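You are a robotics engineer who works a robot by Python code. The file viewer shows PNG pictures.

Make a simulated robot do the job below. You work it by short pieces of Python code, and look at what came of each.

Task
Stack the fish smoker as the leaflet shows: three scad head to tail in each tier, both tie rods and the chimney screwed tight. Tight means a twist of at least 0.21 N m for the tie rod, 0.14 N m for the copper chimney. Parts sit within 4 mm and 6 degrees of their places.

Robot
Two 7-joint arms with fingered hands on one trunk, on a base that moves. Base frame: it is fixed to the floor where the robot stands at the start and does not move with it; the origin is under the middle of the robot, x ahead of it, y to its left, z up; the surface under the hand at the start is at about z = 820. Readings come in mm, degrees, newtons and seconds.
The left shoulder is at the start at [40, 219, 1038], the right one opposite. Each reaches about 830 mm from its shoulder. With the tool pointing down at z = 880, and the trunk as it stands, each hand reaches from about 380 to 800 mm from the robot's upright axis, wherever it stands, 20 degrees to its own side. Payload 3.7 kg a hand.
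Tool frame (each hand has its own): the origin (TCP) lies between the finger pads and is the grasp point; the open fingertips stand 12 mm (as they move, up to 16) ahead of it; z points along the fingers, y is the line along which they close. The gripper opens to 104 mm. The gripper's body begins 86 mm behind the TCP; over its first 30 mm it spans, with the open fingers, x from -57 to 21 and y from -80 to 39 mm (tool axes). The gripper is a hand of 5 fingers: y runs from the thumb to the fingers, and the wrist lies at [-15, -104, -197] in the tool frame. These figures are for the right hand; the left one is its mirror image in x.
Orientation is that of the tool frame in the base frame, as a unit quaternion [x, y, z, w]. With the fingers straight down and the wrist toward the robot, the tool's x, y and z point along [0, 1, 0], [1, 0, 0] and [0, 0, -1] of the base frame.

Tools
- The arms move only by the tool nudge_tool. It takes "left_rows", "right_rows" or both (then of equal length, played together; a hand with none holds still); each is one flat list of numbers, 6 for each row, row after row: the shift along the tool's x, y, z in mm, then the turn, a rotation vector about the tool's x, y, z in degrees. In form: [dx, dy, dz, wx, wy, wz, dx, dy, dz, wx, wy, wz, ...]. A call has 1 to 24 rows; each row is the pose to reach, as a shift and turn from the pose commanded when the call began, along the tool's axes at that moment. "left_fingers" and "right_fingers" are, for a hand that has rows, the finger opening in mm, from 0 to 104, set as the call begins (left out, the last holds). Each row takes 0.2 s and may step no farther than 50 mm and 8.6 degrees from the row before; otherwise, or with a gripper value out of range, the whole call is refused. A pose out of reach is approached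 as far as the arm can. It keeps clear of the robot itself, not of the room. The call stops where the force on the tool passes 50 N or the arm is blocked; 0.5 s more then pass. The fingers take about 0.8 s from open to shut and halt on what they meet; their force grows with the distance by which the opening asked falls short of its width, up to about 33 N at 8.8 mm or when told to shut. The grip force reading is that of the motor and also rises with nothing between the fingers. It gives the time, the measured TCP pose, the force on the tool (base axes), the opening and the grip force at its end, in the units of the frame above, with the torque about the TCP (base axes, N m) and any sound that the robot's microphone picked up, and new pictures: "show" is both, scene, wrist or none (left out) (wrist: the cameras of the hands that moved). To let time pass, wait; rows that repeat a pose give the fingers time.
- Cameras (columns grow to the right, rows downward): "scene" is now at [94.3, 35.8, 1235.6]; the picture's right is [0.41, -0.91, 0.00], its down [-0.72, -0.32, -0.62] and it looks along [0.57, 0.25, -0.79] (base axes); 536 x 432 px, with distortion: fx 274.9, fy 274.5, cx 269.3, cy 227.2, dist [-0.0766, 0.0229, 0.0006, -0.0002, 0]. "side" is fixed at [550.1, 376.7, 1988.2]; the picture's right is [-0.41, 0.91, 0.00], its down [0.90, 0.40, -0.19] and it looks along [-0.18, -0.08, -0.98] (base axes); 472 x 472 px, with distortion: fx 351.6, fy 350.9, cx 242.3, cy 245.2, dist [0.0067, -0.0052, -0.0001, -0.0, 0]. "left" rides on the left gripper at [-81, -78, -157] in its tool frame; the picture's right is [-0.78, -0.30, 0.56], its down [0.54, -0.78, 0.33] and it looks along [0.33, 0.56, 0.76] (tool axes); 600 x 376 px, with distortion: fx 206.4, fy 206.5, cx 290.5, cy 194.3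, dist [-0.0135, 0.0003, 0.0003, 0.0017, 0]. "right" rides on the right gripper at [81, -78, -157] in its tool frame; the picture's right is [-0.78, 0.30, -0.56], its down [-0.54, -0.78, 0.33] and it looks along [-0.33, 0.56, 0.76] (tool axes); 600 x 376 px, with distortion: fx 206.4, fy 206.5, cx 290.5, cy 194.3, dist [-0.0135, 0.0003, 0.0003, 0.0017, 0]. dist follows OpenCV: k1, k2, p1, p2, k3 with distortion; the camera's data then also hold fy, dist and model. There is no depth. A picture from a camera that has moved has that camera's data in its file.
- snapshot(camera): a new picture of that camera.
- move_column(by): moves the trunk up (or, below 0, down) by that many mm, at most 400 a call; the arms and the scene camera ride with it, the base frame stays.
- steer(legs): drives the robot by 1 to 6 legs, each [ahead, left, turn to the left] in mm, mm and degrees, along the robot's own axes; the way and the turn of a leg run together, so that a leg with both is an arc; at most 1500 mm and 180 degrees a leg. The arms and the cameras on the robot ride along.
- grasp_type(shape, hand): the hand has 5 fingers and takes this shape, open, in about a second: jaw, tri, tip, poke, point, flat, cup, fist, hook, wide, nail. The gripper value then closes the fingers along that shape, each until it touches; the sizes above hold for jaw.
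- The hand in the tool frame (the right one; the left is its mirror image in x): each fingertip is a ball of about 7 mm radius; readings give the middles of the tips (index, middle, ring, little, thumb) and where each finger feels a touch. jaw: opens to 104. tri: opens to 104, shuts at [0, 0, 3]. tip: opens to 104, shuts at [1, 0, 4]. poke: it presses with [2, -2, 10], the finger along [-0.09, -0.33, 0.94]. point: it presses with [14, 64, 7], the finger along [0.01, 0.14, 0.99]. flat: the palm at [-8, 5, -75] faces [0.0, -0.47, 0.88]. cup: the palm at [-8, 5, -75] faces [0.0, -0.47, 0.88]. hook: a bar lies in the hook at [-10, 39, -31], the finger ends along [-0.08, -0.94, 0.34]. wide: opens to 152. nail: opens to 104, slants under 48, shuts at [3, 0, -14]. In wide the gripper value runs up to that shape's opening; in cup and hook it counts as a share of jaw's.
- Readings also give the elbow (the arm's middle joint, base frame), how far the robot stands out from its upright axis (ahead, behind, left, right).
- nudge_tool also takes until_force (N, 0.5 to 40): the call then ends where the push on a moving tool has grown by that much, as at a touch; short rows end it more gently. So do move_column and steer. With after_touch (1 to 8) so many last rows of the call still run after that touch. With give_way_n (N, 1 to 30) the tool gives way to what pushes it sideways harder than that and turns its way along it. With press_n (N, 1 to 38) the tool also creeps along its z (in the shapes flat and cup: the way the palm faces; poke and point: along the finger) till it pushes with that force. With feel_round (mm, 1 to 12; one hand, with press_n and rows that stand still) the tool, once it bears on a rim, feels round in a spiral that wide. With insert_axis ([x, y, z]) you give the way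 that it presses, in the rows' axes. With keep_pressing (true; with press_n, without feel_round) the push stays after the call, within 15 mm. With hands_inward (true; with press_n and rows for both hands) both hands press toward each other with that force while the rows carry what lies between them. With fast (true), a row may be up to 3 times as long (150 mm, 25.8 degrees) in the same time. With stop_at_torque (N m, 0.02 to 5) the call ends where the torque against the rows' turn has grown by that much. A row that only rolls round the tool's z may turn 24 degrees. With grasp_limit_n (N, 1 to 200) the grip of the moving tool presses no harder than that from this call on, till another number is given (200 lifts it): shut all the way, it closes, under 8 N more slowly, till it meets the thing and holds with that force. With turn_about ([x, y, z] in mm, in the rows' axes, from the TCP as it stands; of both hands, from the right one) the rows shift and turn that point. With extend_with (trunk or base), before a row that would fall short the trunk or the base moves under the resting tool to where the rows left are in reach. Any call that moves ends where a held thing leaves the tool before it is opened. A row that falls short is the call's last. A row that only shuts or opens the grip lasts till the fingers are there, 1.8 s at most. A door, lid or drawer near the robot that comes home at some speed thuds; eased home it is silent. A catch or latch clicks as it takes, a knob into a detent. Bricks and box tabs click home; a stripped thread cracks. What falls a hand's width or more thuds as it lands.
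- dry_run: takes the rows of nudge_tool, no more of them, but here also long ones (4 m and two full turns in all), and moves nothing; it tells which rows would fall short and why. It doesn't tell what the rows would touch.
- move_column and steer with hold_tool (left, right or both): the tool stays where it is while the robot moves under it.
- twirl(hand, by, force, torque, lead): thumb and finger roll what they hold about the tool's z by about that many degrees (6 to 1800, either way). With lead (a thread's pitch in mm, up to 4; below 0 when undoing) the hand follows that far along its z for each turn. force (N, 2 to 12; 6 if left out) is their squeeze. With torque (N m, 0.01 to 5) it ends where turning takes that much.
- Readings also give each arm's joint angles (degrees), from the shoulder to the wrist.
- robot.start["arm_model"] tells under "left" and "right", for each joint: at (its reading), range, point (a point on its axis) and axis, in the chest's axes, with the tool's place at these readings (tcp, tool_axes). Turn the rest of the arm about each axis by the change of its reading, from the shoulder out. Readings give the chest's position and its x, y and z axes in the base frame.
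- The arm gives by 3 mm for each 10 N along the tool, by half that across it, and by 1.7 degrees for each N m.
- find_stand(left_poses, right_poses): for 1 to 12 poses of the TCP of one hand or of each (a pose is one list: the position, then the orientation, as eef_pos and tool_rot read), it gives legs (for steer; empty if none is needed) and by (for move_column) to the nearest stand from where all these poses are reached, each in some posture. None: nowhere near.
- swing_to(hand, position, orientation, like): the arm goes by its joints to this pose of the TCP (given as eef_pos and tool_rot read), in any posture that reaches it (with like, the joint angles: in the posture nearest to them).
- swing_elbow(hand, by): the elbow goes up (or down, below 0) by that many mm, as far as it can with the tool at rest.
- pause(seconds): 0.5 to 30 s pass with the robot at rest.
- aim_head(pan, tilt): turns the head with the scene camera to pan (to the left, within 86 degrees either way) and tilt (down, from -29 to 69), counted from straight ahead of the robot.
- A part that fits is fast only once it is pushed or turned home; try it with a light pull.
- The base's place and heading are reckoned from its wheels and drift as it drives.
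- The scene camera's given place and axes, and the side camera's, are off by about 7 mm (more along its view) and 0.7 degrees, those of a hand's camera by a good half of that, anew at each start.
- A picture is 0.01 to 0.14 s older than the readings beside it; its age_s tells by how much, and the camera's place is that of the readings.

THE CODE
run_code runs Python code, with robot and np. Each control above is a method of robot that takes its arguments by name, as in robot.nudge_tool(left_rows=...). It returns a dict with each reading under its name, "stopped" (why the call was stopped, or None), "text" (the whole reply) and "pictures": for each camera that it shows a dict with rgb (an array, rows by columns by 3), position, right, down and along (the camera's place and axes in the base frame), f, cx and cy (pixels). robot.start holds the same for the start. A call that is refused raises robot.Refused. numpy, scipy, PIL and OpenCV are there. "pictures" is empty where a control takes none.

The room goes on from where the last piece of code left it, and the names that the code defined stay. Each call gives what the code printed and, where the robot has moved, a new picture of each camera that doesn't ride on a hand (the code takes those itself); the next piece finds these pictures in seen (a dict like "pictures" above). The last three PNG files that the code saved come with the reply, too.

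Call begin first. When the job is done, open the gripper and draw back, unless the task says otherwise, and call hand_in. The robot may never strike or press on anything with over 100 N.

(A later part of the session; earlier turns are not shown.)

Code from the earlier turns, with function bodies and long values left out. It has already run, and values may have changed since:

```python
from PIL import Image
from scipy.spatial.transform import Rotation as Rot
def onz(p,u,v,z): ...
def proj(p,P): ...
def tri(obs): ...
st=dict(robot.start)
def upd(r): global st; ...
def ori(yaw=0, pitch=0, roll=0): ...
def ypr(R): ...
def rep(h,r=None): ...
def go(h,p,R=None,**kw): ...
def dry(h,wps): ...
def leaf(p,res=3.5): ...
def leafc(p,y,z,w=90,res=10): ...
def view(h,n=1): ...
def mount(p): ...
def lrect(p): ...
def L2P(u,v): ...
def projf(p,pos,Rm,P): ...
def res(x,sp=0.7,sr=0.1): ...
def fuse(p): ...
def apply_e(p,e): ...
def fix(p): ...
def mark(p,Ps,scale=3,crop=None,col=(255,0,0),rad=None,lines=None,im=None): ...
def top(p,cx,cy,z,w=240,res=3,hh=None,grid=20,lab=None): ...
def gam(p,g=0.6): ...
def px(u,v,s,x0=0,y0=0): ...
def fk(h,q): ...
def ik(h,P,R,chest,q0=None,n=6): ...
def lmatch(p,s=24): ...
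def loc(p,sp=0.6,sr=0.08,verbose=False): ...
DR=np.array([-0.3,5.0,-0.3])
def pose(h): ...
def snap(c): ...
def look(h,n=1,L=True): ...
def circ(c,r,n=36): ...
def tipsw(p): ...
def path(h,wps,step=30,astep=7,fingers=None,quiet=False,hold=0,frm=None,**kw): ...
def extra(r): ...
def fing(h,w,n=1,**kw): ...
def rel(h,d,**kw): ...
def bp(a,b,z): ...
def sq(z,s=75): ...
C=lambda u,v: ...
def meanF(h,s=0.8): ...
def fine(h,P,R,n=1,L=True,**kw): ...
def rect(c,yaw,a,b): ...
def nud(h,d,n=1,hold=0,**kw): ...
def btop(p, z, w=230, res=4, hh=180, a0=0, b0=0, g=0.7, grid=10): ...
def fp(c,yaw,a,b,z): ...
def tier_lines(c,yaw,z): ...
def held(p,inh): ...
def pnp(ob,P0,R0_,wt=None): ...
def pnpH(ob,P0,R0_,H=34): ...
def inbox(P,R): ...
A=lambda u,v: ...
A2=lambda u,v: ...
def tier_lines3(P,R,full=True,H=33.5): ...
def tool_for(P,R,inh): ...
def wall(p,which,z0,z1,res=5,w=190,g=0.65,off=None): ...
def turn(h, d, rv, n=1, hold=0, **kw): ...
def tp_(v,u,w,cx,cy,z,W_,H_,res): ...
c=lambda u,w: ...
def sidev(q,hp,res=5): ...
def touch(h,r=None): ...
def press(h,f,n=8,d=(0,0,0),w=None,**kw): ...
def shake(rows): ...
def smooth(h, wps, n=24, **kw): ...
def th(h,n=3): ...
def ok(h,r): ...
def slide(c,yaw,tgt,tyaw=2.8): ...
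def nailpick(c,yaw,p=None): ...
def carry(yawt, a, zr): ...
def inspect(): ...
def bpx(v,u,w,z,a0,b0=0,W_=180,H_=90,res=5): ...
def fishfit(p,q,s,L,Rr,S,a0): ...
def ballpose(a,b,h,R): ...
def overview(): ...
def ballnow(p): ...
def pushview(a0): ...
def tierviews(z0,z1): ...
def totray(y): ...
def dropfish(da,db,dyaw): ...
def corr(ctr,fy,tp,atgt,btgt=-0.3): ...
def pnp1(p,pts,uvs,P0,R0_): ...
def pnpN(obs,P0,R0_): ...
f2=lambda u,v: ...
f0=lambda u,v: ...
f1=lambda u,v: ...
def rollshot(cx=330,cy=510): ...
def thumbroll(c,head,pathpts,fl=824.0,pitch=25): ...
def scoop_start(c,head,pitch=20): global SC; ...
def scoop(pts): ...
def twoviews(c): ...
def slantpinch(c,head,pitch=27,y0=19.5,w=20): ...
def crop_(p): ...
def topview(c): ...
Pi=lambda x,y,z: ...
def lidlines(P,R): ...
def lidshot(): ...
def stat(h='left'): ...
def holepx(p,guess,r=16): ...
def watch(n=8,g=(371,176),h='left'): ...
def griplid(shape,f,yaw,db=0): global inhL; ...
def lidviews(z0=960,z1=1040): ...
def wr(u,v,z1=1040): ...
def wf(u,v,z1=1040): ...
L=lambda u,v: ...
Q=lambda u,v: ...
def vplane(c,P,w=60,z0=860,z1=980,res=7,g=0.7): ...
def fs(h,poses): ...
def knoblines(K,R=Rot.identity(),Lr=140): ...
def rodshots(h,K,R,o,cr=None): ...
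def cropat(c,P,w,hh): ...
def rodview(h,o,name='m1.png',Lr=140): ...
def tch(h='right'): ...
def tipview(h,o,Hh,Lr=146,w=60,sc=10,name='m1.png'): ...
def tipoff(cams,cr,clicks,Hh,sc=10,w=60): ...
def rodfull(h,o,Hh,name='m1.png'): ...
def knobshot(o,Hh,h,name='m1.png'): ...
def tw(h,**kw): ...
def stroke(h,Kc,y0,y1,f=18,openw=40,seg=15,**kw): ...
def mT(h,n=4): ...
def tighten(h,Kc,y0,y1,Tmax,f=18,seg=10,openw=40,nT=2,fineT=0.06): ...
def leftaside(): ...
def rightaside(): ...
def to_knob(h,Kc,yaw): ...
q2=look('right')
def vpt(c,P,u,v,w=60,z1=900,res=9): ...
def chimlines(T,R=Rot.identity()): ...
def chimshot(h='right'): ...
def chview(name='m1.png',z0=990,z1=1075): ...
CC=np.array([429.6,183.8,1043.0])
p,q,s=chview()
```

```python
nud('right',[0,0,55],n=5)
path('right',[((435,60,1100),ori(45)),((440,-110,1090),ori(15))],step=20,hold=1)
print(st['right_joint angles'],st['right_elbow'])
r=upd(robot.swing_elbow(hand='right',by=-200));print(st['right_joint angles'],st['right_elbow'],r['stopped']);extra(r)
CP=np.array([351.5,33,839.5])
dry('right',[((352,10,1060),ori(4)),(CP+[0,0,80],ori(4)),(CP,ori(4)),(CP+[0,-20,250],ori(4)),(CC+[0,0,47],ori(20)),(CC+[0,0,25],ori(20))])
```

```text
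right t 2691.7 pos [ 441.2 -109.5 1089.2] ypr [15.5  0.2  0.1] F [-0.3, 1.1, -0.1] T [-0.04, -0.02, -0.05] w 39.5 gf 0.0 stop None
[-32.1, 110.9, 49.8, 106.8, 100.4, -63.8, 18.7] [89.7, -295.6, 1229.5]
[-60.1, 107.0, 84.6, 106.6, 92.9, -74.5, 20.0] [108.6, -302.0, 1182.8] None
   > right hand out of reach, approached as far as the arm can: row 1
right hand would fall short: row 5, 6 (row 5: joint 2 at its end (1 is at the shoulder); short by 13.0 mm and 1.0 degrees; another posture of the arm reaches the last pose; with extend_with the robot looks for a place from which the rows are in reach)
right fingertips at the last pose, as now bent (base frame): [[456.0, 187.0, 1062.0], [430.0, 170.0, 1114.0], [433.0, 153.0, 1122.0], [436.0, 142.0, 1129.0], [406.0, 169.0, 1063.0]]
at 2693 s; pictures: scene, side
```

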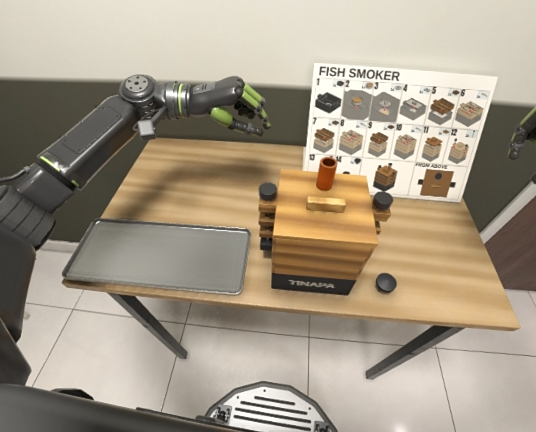

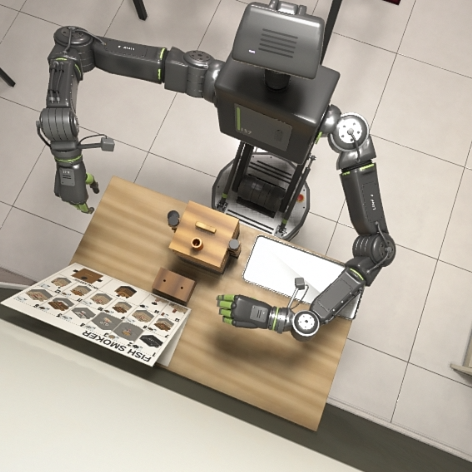

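```python
go('right',(440,-130,1165),ori(10),hold=1)
try:
    r=upd(robot.swing_to(hand='right',position=[float(x) for x in np.array([440,-130,1165])-DR],orientation=[float(x) for x in ori(10).as_quat()],like=[110,65,-90,110,85,-85,70]))
    print(st['right_joint angles'],st['right_elbow'],r['stopped']);extra(r);rep('right')
except robot.Refused as e: print(e)
dry('right',[((352,10,1060),ori(4)),(CP+[0,0,80],ori(4)),(CP,ori(4)),(CP+[0,-20,250],ori(4)),(CC+[0,0,47],ori(20)),(CC+[0,0,25],ori(20))])
```

```text
right t 2694.2 pos [ 438.8 -129.5 1163.1] ypr [10.1  0.1 -0.1] F [0.4, 0.3, 0.8] T [0.01, 0.04, 0.0] w 39.5 gf 0.1 stop None
[116.7, 67.6, -78.3, 97.0, 91.9, -90.1, 21.3] [136.3, -292.5, 1194.5] None
right t 2700.0 pos [ 440.  -129.5 1165.4] ypr [ 9.7 -0.2  0.3] F [0.4, 0.5, 0.6] T [0.0, 0.03, -0.02] w 39.5 gf 0.1 stop None
every row is in reach
right fingertips at the last pose, as now bent (base frame): [[453.0, 187.0, 1063.0], [427.0, 169.0, 1115.0], [430.0, 152.0, 1123.0], [433.0, 142.0, 1129.0], [403.0, 169.0, 1064.0]]
at 2700 s; pictures: scene, side
```

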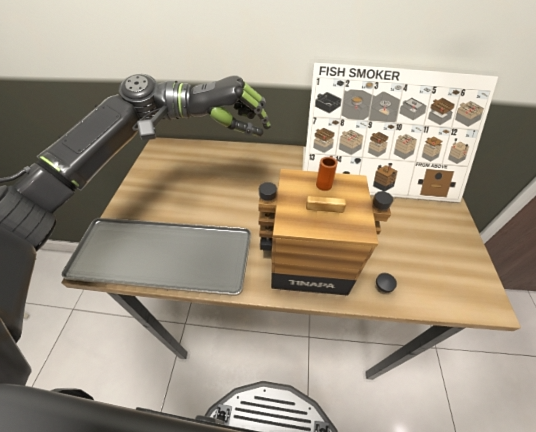

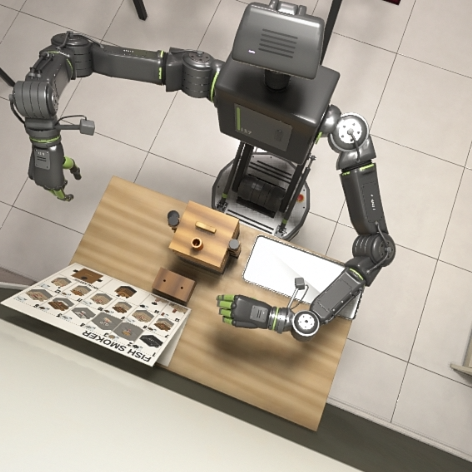

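```python
upd(robot.grasp_type(shape='tri',hand='right'));fing('right',56)
path('right',[((355,-10,1060),ori(4)),((351,15,950),ori(4))],hold=1)
go('right',(351.5,33,885),ori(4),step=8,hold=1,until_force=4)
q=look('right');s=loc(fix(snap('scene')),3,0.3)
def caplines(P,R=Rot.identity()):
    return [P+R.apply(circ([0,0,3],20)),P+R.apply(circ([0,0,-3],20)),P+R.apply(circ([0,0,-18.5],9)),P+R.apply(circ([0,0,12.5],1.5))]
Image.fromarray(np.hstack([mark(gam(q,0.7),tipsw(q)[[0,1,4]],scale=6,crop=cropat(q,CP+[0,0,15],130,130),rad=7,lines=caplines(CP)),mark(s,tipsw(q)[[0,1,4]],scale=10,crop=cropat(s,CP+[0,0,15],78,78),rad=7,lines=caplines(CP))])).save('m1.png');print(q['tp'],st['right_joint angles'])
Image.fromarray(mark(gam(q2,0.7),[],scale=12,crop=cropat(q2,CP,60,60),lines=caplines(CP))).save('m2.png')
```

```text
right t 2702.4 pos [ 440.  -129.6 1165.3] ypr [ 9.7 -0.2  0.3] F [0.4, 0.7, -0.1] T [0.0, -0.03, -0.04] w 53.5 gf 0.1 stop None
   > left_mean force: [-0.09, 0.03, -0.14]
   > right_mean force: [0.06, 0.1, -0.23]
right t 2705.8 pos [352.   14.  948.7] ypr [ 4.8  0.2 -0.4] F [-0.6, 0.7, -0.1] T [0.0, -0.02, -0.01] w 54.6 gf 0.0 stop None
right t 2708.8 pos [351.9  32.4 885.2] ypr [ 3.7 -0.1  0.1] F [0.3, -0.7, 0.4] T [0.02, -0.03, 0.01] w 54.6 gf 0.1 stop None
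[351.3  32.  884.9] [88.7, 62.5, -100.5, 141.4, 43.5, -76.0, 82.9]
at 2709 s; pictures: scene, side, m1.png, m2.png
```

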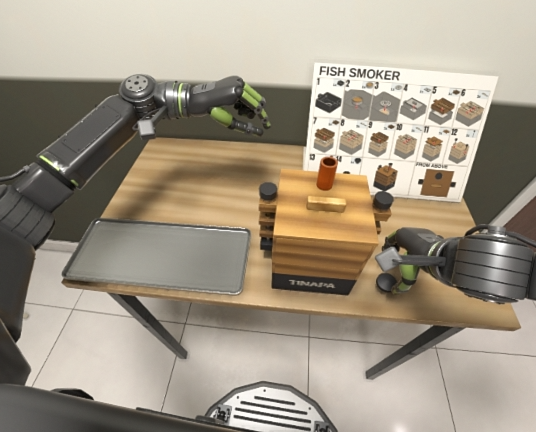

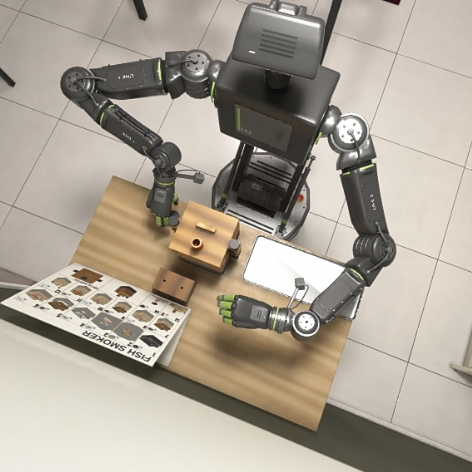

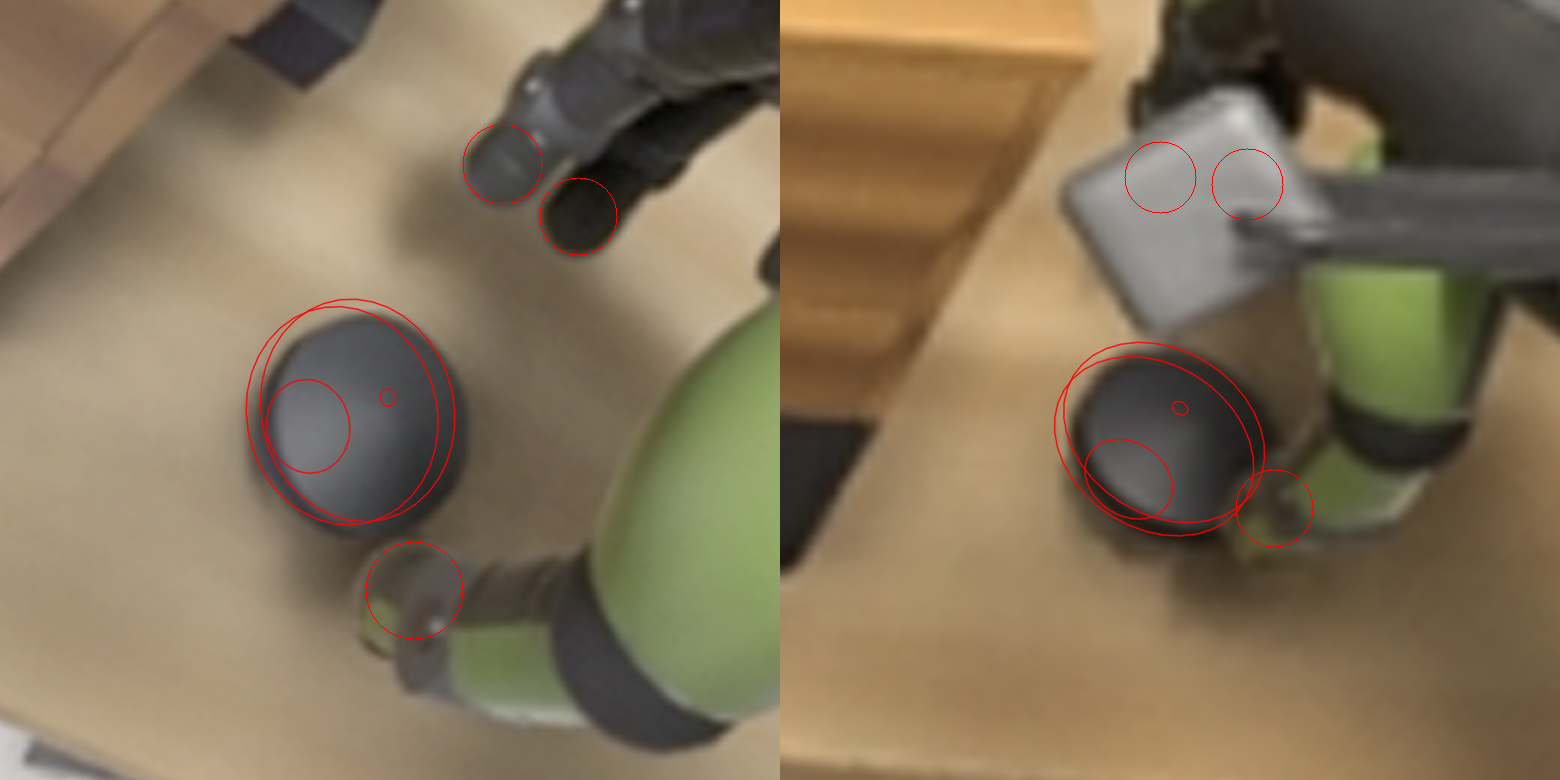

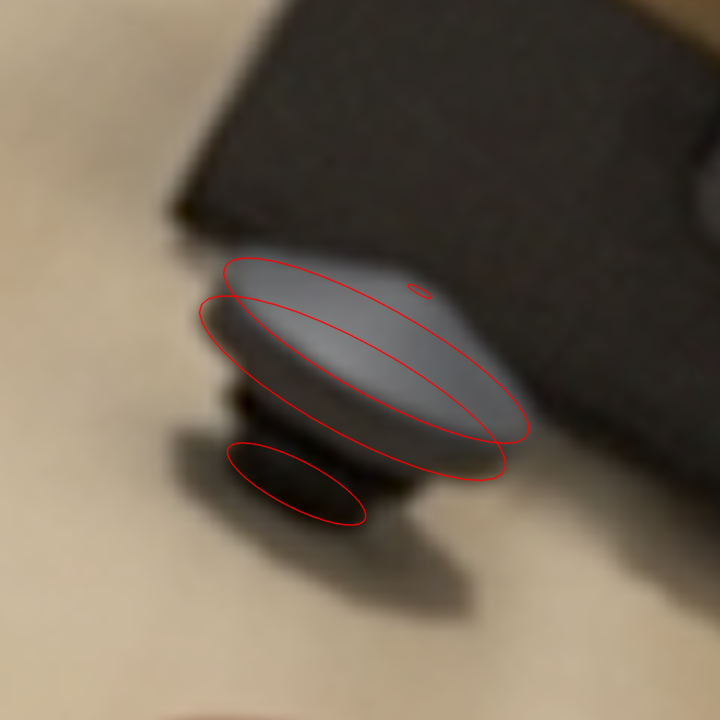

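```python
o=[(q,*(proj(q,CP)[0]+np.array([9,14])/6)),(s,*(proj(s,CP)[0]+np.array([12,10])/10)),(q2,*(proj(q2,CP)[0]+np.array([3,-2])/12))]
X,e=tri(o);print(X,e);print(onz(*o[0],839.5),onz(*o[1],839.5))
CP=np.array([*onz(*o[0],839.5)[:2],839.5])
go('right',CP+[-0.5,0,25],ori(4),frm=q,step=8,hold=1,until_force=4,quiet=True)
q=look('right')
r=go('right',CP+[-0.5,0,2.3],ori(4),frm=q,step=5,hold=1,until_force=3)
q=look('right');print(q['tp'],q['tips'][[0,1,4]])
Image.fromarray(mark(gam(q,0.7),tipsw(q)[[0,1,4]],scale=6,crop=cropat(q,CP,130,130),rad=7,lines=caplines(CP))).save('m1.png')
```

```text
[350.4  30.7 840. ] [0.5 1.  1.3]
[350.2  30.2 839.5] [349.6  30.8 839.5]
right t 2712.6 pos [349.6  28.8 842.5] ypr [ 4.1  0.1 -0.1] F [-0.3, 1.0, 0.5] T [0.0, -0.01, 0.02] w 54.6 gf 0.0 stop None
[349.9  30.1 842.6] [[  8.8  35.3   4.1]
 [ -8.7  35.3   4.3]
 [  0.2 -35.6   2.9]]
at 2713 s; pictures: scene, side, m1.png
```

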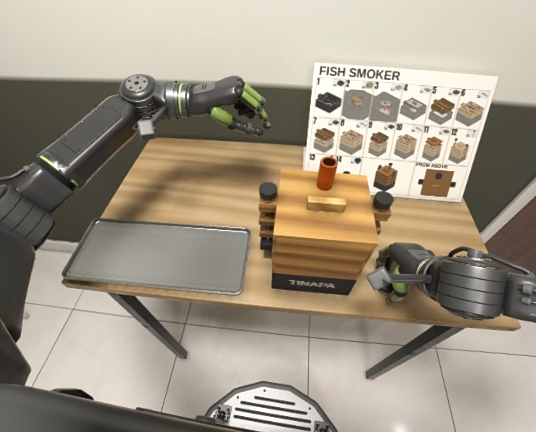

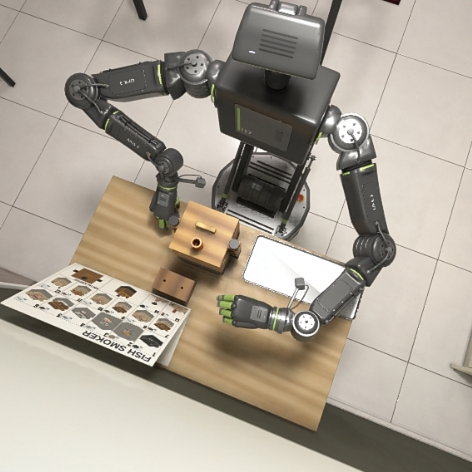

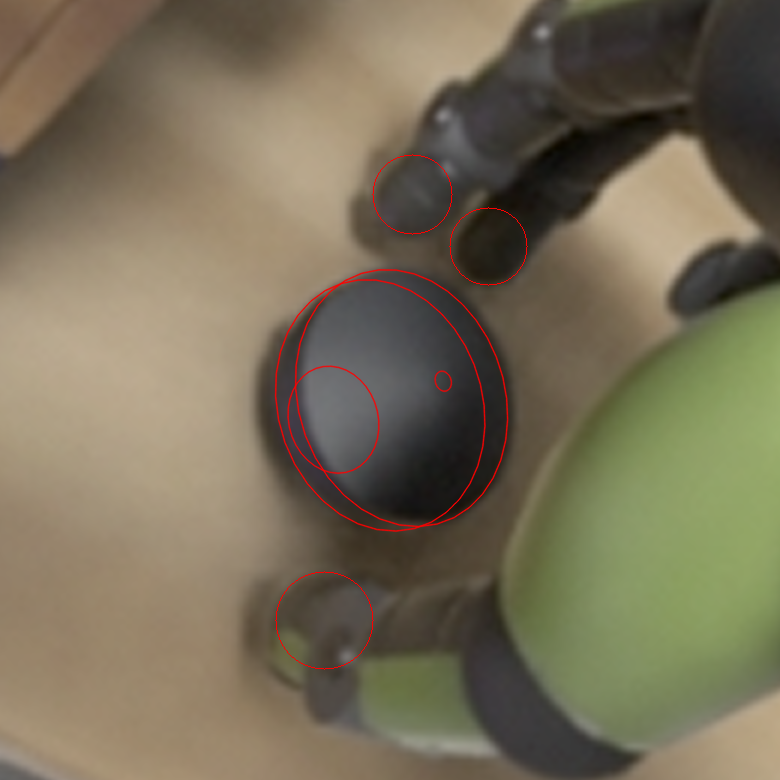

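```python
nud('right',[0,0,-1],n=1,hold=1)
fing('right',44,2);fing('right',0,4,grasp_limit_n=6);fing('right',0,3,grasp_limit_n=10);tch()
q=look('right');inhP=(q['tR'].inv().apply(CP-q['tp']),q['tR'].inv());print(inhP[0])
def capshot(h='right'):
    q=look(h);T,R=held(q,inhP);return mark(gam(q,0.7),[],scale=6,crop=cropat(q,q['tp'],110,110),lines=caplines(T,R))
ims=[capshot()]
nud('right',[0,0,6],n=3,hold=1);tch()
nud('right',[30,-80,0],n=18,hold=1);tch();ims.append(capshot())
for k in range(2): nud('right',[0,0,15],n=3);nud('right',[0,0,-15],n=3,hold=1)
upd(robot.pause(seconds=5));tch();ims.append(capshot())
Image.fromarray(np.hstack(ims)).save('m1.png')
```

```text
right t 2714.7 pos [350.1  29.7 842.5] ypr [ 4.1  0.1 -0.1] F [0.2, 0.7, -0.4] T [0.03, 0.0, 0.02] w 43.1 gf 0.2 stop None
   > left_mean force: [-0.18, 0.17, 0.11]
   > right_mean force: [0.02, 0.27, -0.06]
right t 2716.2 pos [350.1  29.8 842.5] ypr [ 4.1  0.1 -0.1] F [-0.4, -0.4, -0.1] T [0.04, -0.04, 0.01] w 33.7 gf 6.2 stop None
   > left_mean force: [-0.12, 0.05, 0.08]
   > right_mean force: [-0.14, 0.19, -0.03]
   > right_touch: [[6.2, 20.0, 3.5], [-6.6, 18.8, 4.0], -, -, [1.1, -19.2, 2.5]]
right t 2716.9 pos [350.1  29.7 842.4] ypr [ 4.1  0.1 -0.1] F [-0.1, -0.4, -0.2] T [-0.02, -0.01, 0.01] w 33.1 gf 9.5 stop None
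   > left_mean force: [0.05, -0.09, -0.03]
   > right_mean force: [0.09, 0.48, 0.2]
   > right_touch: [[6.4, 19.0, 4.4], [-7.1, 19.2, 4.9], -, -, [0.2, -18.9, 3.7]]
2716.9 [350.1  29.7 842.4] 33.1 9.5 [[6.4, 19.0, 4.4], [-7.1, 19.2, 4.9], [0.2, -18.9, 3.7]] [-0.1, -0.4, -0.2]
[0.4 0.4 2.1]
2718.8 [350.6  29.8 846.4] 33.1 10.3 [[5.7, 19.2, 3.1], [-6.6, 18.9, 3.9], [1.3, -18.9, 2.9]] [0.1, 0.1, -0.6]
2722.7 [380.  -50.2 847. ] 33.1 10.2 [[6.4, 19.0, 4.7], [-7.0, 18.7, 3.9], [0.5, -18.4, 3.0]] [0.7, 0.0, -0.1]
2732.0 [379.6 -50.3 847.3] 33.2 10.0 [[5.9, 19.2, 4.1], [-7.3, 19.0, 3.4], [1.6, -19.0, 3.2]] [-0.2, 0.3, -0.3]
at 2733 s; pictures: scene, side, m1.png
```

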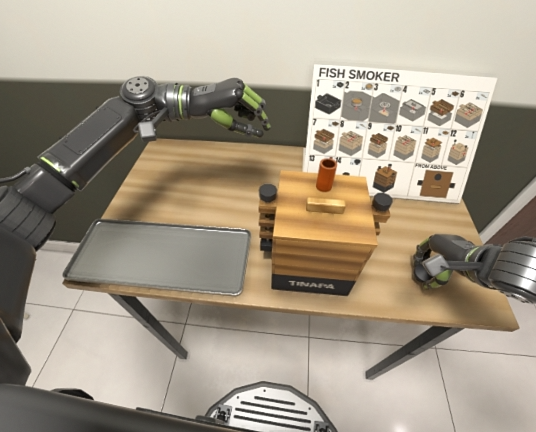

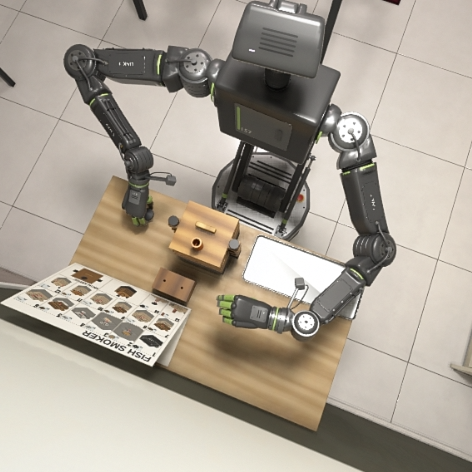

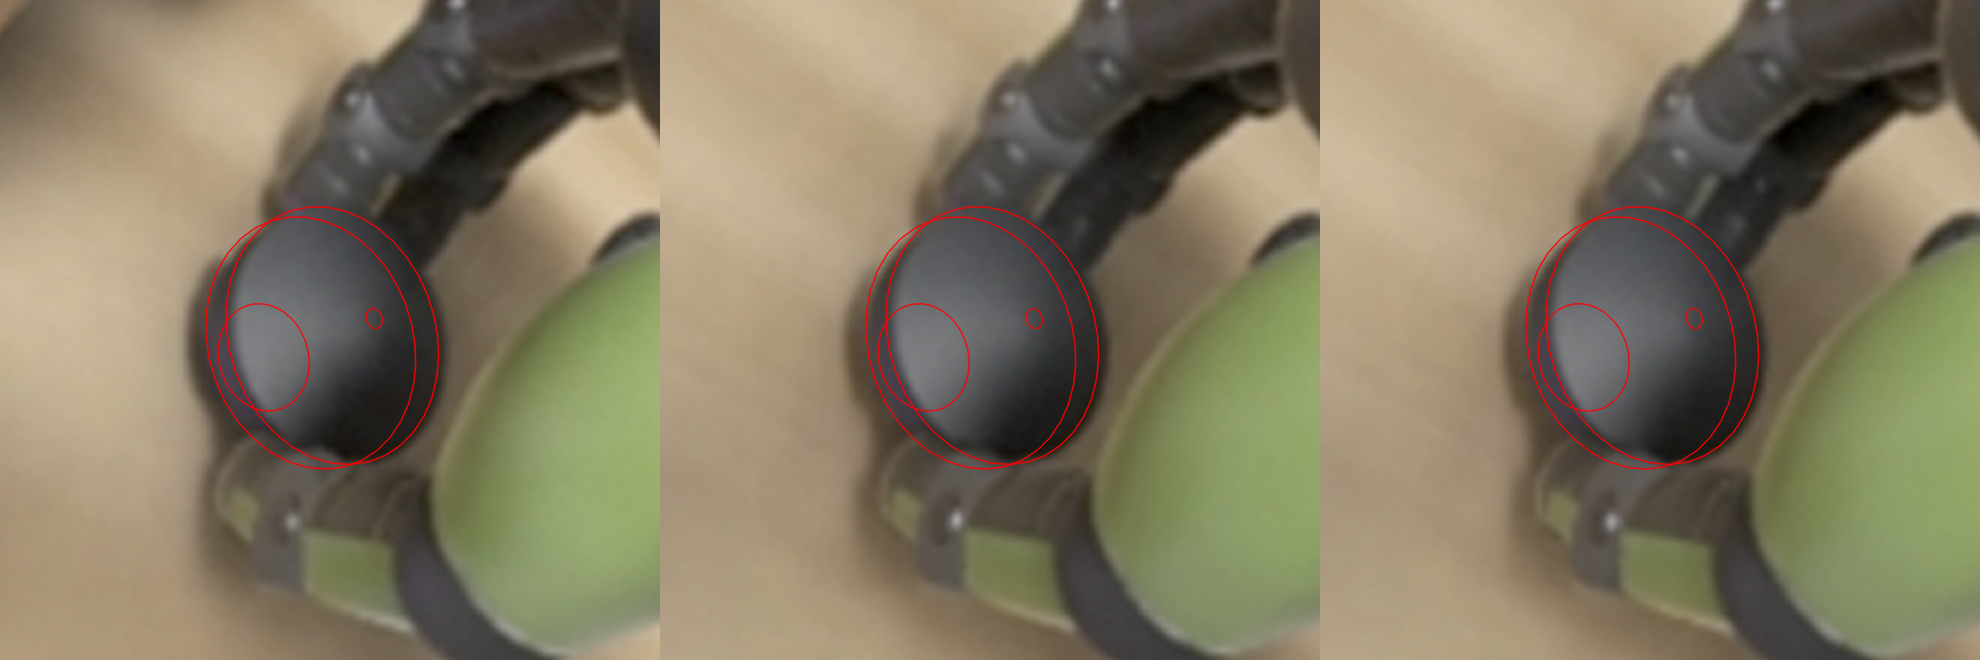

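```python
CT=np.array([429.7,183.8,1056.5])
wp=[((400,-48,930),6),((410,-45,1010),8),((420,-40,1092),10),((425,70,1092),16),(CT+[0,0,35],22)]
r=dry('right',[(P,ori(y)) for P,y in wp]+[(CT+[0,0,10],ori(22))])
assert 'every row' in r['text']
ims=[]
for P,y in wp:
    r=go('right',P,ori(y),step=4.8,astep=1.5,hold=1,quiet=True);tch();ims.append(capshot())
    t=r.get('right_touch')
    if r['stopped'] or t is None or t[0] is None or t[1] is None or abs(t[4][0])>3.8: break
print(st['right_joint angles'])
Image.fromarray(np.hstack(ims[-3:])).save('m1.png')
```

```text
every row is in reach
right fingertips at the last pose, as now bent (base frame): [[449.0, 195.0, 1064.0], [455.0, 180.0, 1064.0], [435.0, 154.0, 1133.0], [438.0, 142.0, 1138.0], [407.0, 170.0, 1064.0]]
   > right_touch: [[6.6, 19.1, 4.3], [-8.4, 18.8, 4.5], -, -, [0.3, -18.9, 3.7]]
2736.7 [400.2 -48.4 929.8] 33.1 10.0 [[6.6, 19.1, 4.3], [-8.4, 18.8, 4.5], [0.3, -18.9, 3.7]] [0.1, -0.2, 0.0]
   > right_touch: [[5.9, 19.3, 3.7], [-6.9, 19.0, 4.4], -, -, [0.5, -19.5, 3.0]]
2741.0 [ 409.5  -45.  1010.2] 32.8 10.0 [[5.9, 19.3, 3.7], [-6.9, 19.0, 4.4], [0.5, -19.5, 3.0]] [0.2, 0.3, -1.3]
   > right_touch: [[6.1, 19.0, 3.9], [-8.6, 19.1, 4.5], -, -, [0.2, -18.7, 2.1]]
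2745.4 [ 419.8  -40.2 1091.4] 32.3 9.7 [[6.1, 19.0, 3.9], [-8.6, 19.1, 4.5], [0.2, -18.7, 2.1]] [0.1, 0.6, -0.2]
   > right_touch: [[6.0, 19.7, 4.3], [-6.6, 18.2, 4.9], -, -, [1.4, -19.1, 2.9]]
2750.9 [ 425.4   70.1 1092.9] 33.1 9.6 [[6.0, 19.7, 4.3], [-6.6, 18.2, 4.9], [1.4, -19.1, 2.9]] [-0.1, 0.4, -0.3]
   > left_mean force: [-0.55, -0.16, -0.29]
   > right_mean force: [-0.26, 0.38, -0.55]
   > right_touch: [[6.5, 18.7, 4.7], [-6.7, 19.4, 4.4], -, -, [0.8, -18.2, 2.8]]
2757.4 [ 429.2  183.  1091.4] 32.9 9.6 [[6.5, 18.7, 4.7], [-6.7, 19.4, 4.4], [0.8, -18.2, 2.8]] [-0.7, 0.0, 0.5]
[108.7, 31.8, -82.0, 110.3, 79.3, -81.4, 59.2]
at 2758 s; pictures: scene, side, m1.png
```

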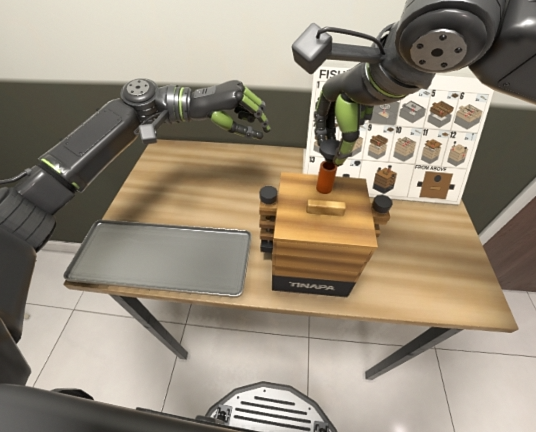

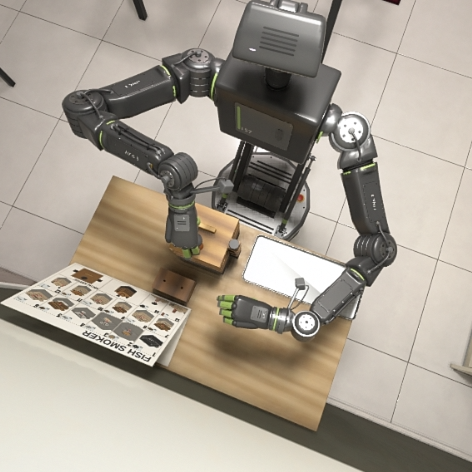

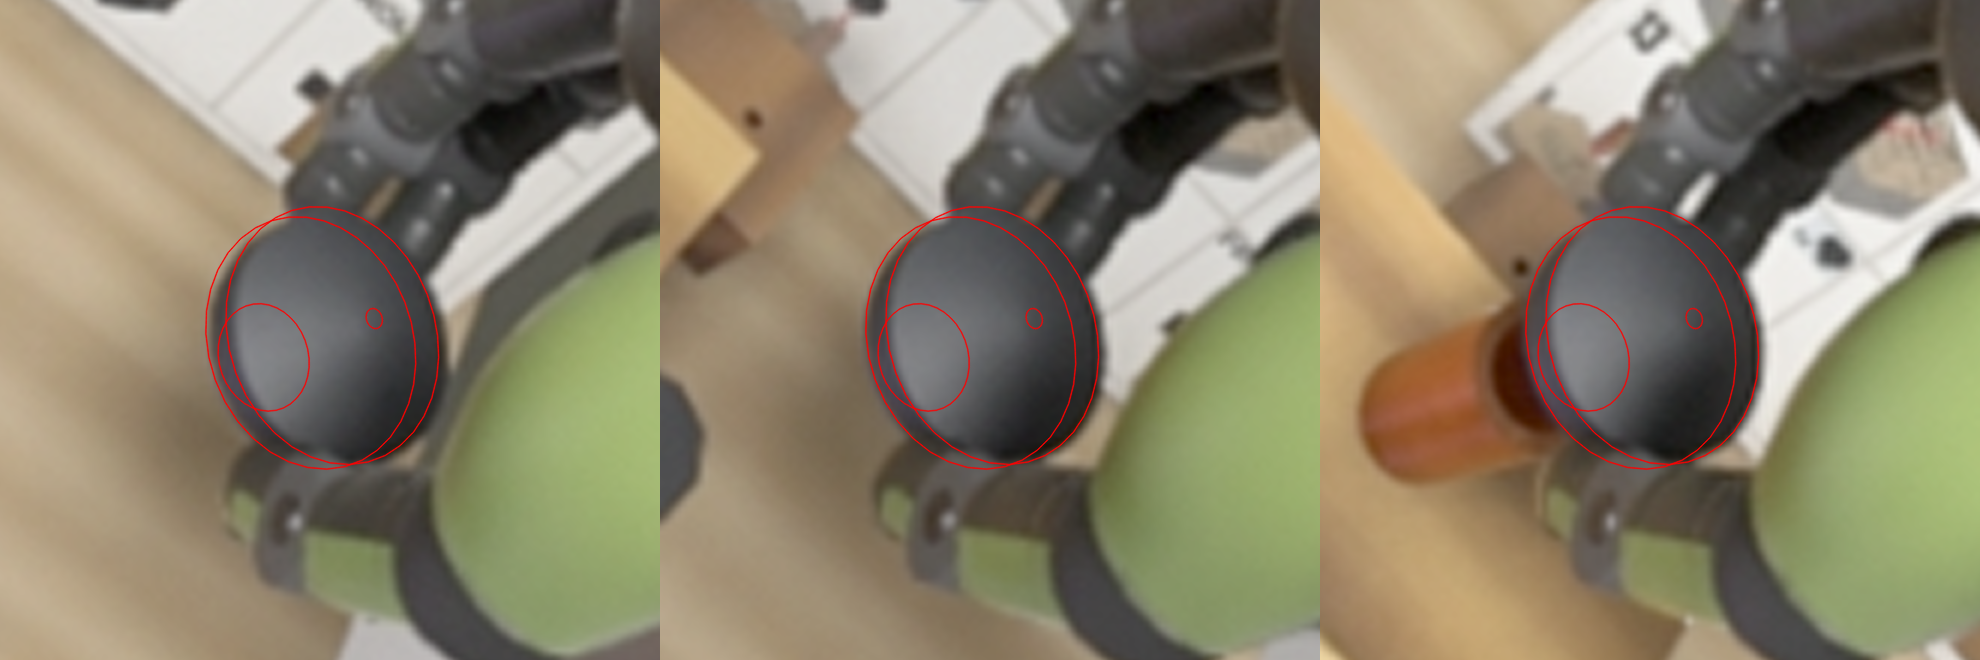

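```python
q=look('right');T,R=held(q,inhP);d=CT+[0,0,18.5+5]-T;print(d)
go('right',q['tp']+d,ori(22),frm=q,step=2,hold=1,until_force=3)
p,q,s=chview(z0=1020,z1=1105)
```

```text
[-0.3 -0.2 -9.4]
right t 2759.8 pos [ 429.8  184.8 1083.8] ypr [22.3  0.2 -0.3] F [-1.1, -0.9, 0.3] T [-0.02, 0.0, 0.0] w 32.9 gf 10.1 stop None
   > right_touch: [[6.4, 18.9, 4.4], [-7.2, 19.0, 4.5], -, -, [1.1, -18.5, 3.1]]
[ 428.6  183.3 1082. ] [22.2  0.2 -0.3]
at 2761 s; pictures: scene, side, m1.png
```

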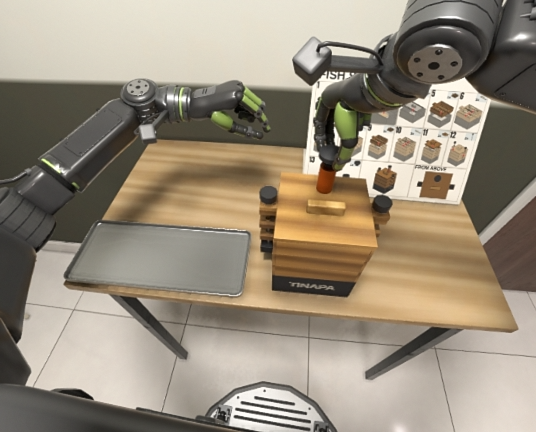

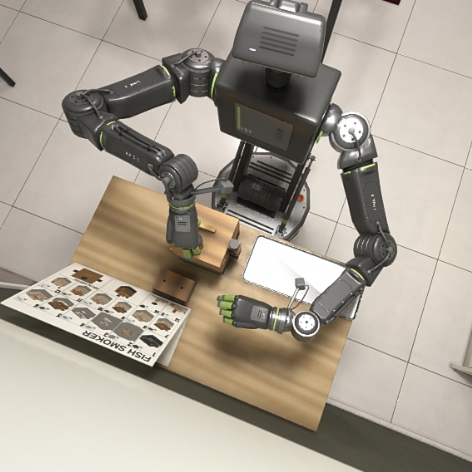

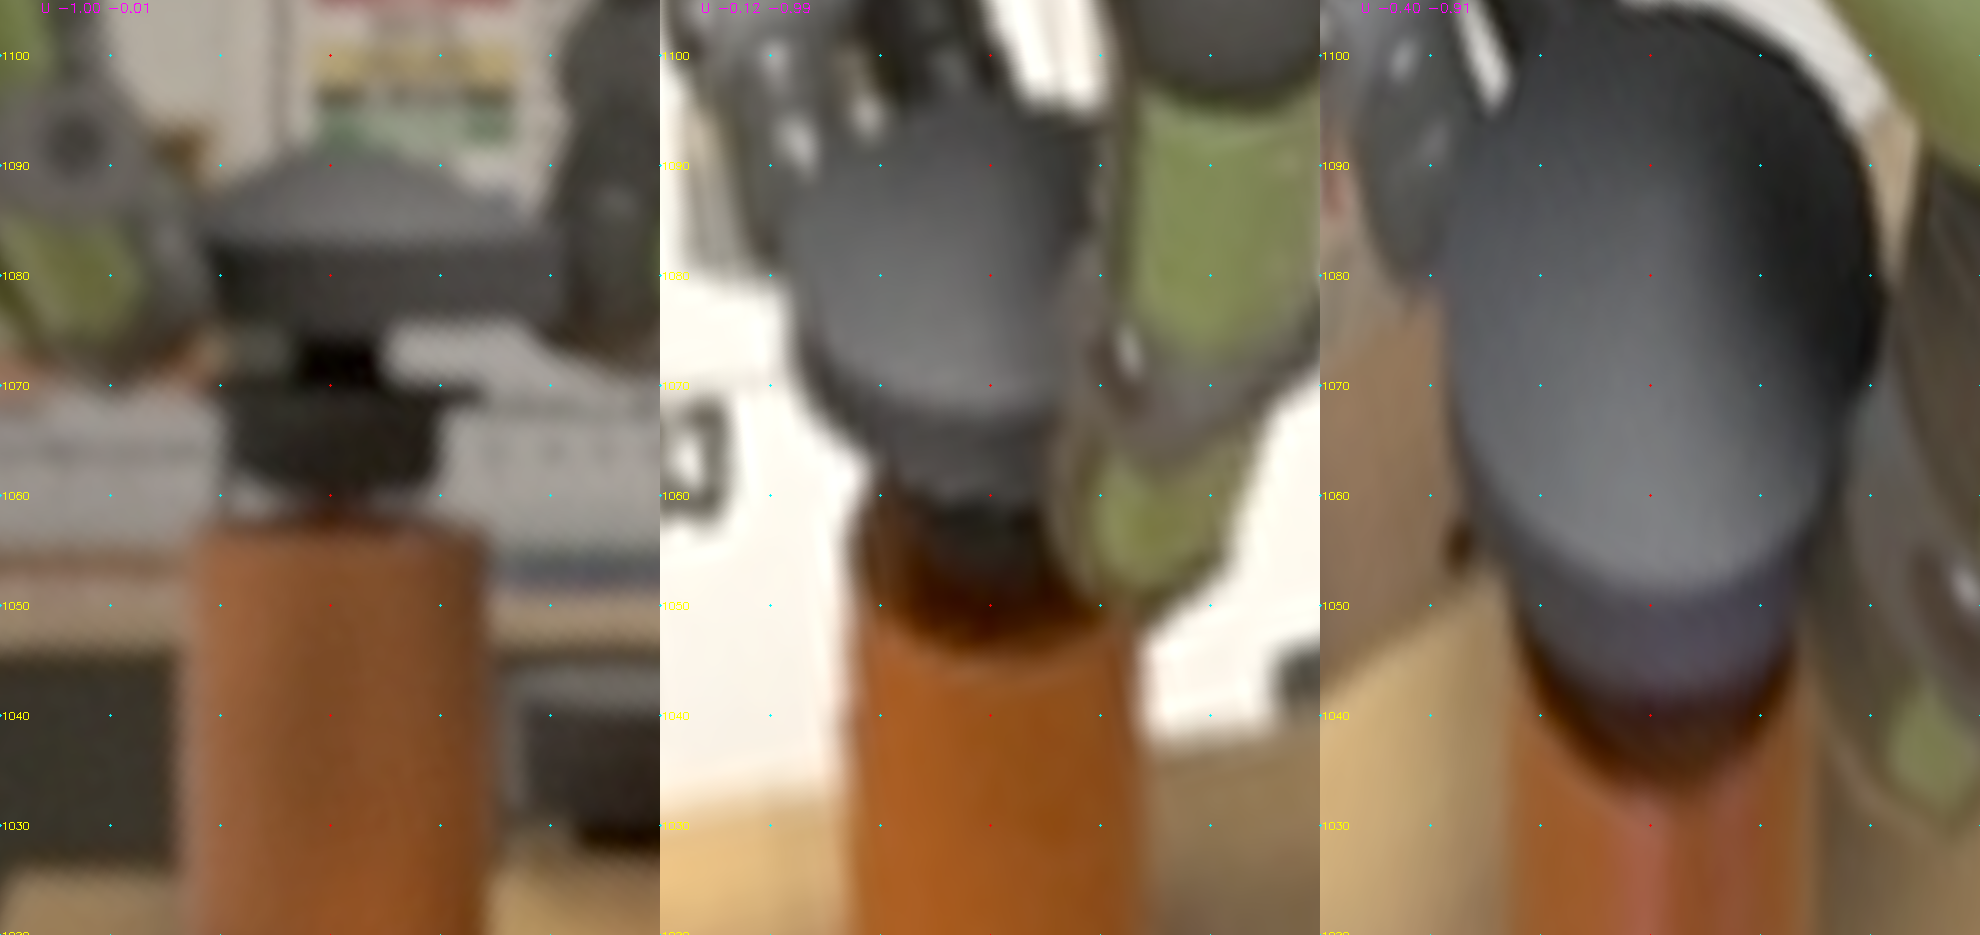

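```python
r=nud('right',[0,0,-17],n=17,until_force=2.5);tch()
p,q,s=chview(z0=1020,z1=1105)
```

```text
> heard: snap
   > stopped in row 13 (right hand): the force on the tool changed by as much as was asked; the commanded pose now lies on the row's line, as far along as the tool g
2764.0 [ 428.9  184.2 1070.5] 32.8 9.9 [[7.0, 19.7, 3.8], [-6.5, 17.9, 4.2], [0.8, -19.3, 3.0]] [-1.4, -0.2, 1.8]
[ 429.4  184.1 1071.4] [22.2  0.2 -0.2]
at 2765 s; pictures: scene, side, m1.png
```

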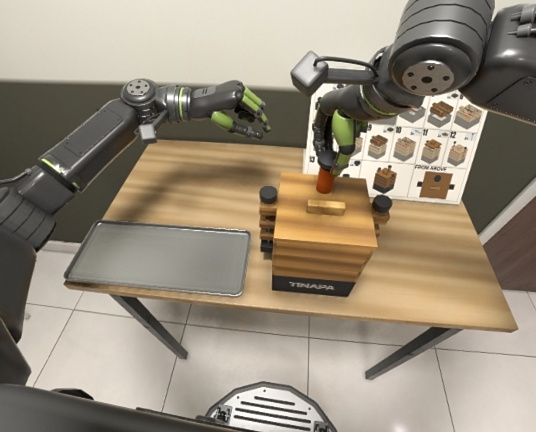

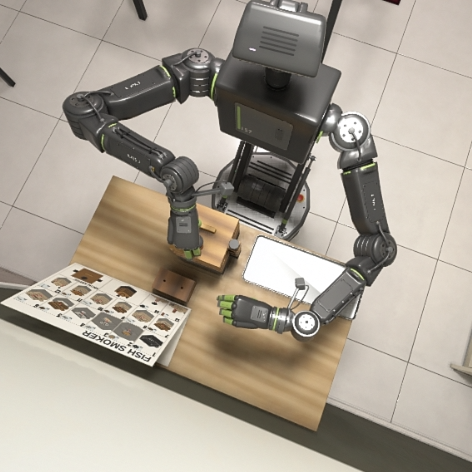

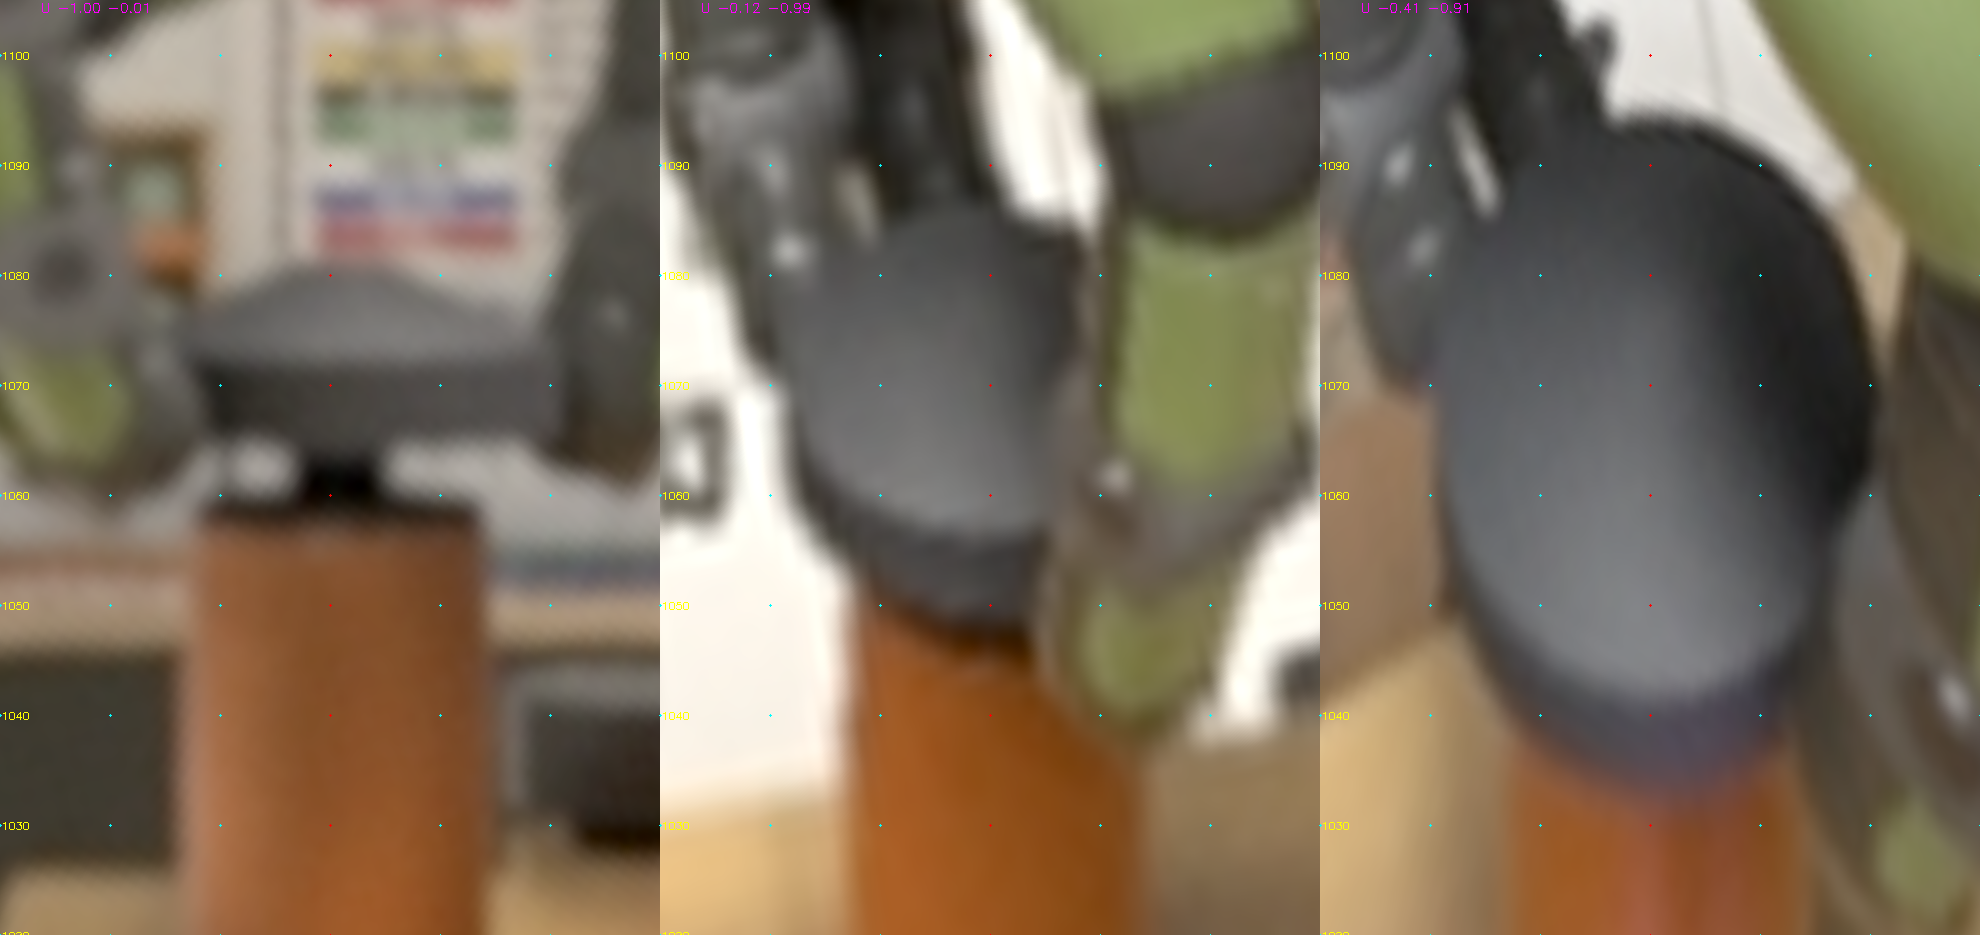

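```python
r=press('right',5,n=6);extra(r)
z0=pose('right')[0][2]
r=nud('right',[0,0,5],n=12,until_force=5.5);extra(r)
r=upd(robot.pause(seconds=1));print(pose('right')[0][2]-z0,r['right_mean force'])
p,q,s=chview('m2.png',z0=1020,z1=1105)
```

```text
press [ 429.   184.1 1070.1] [-1.8, -0.5, 3.5] 32.9 10.3 [[7.4, 19.3, 3.6], [-6.6, 18.5, 4.1], None, None, [0.5, -19.1, 2.8]] None
   > left_mean force: [-0.1, -0.19, 0.14]
   > right_mean force: [-1.09, 0.19, 3.97]
   > right_touch: [[7.4, 19.3, 3.6], [-6.6, 18.5, 4.1], -, -, [0.5, -19.1, 2.8]]
   > right_touch: [[7.4, 19.1, 3.9], [-7.0, 19.3, 3.9], -, -, [-0.1, -19.2, 3.6]]
3.3999999999998636 [-0.79, 1.45, -4.79]
[ 429.1  184.  1072.7] [22.2  0.2 -0.2]
at 2771 s; pictures: scene, side, m2.png
```

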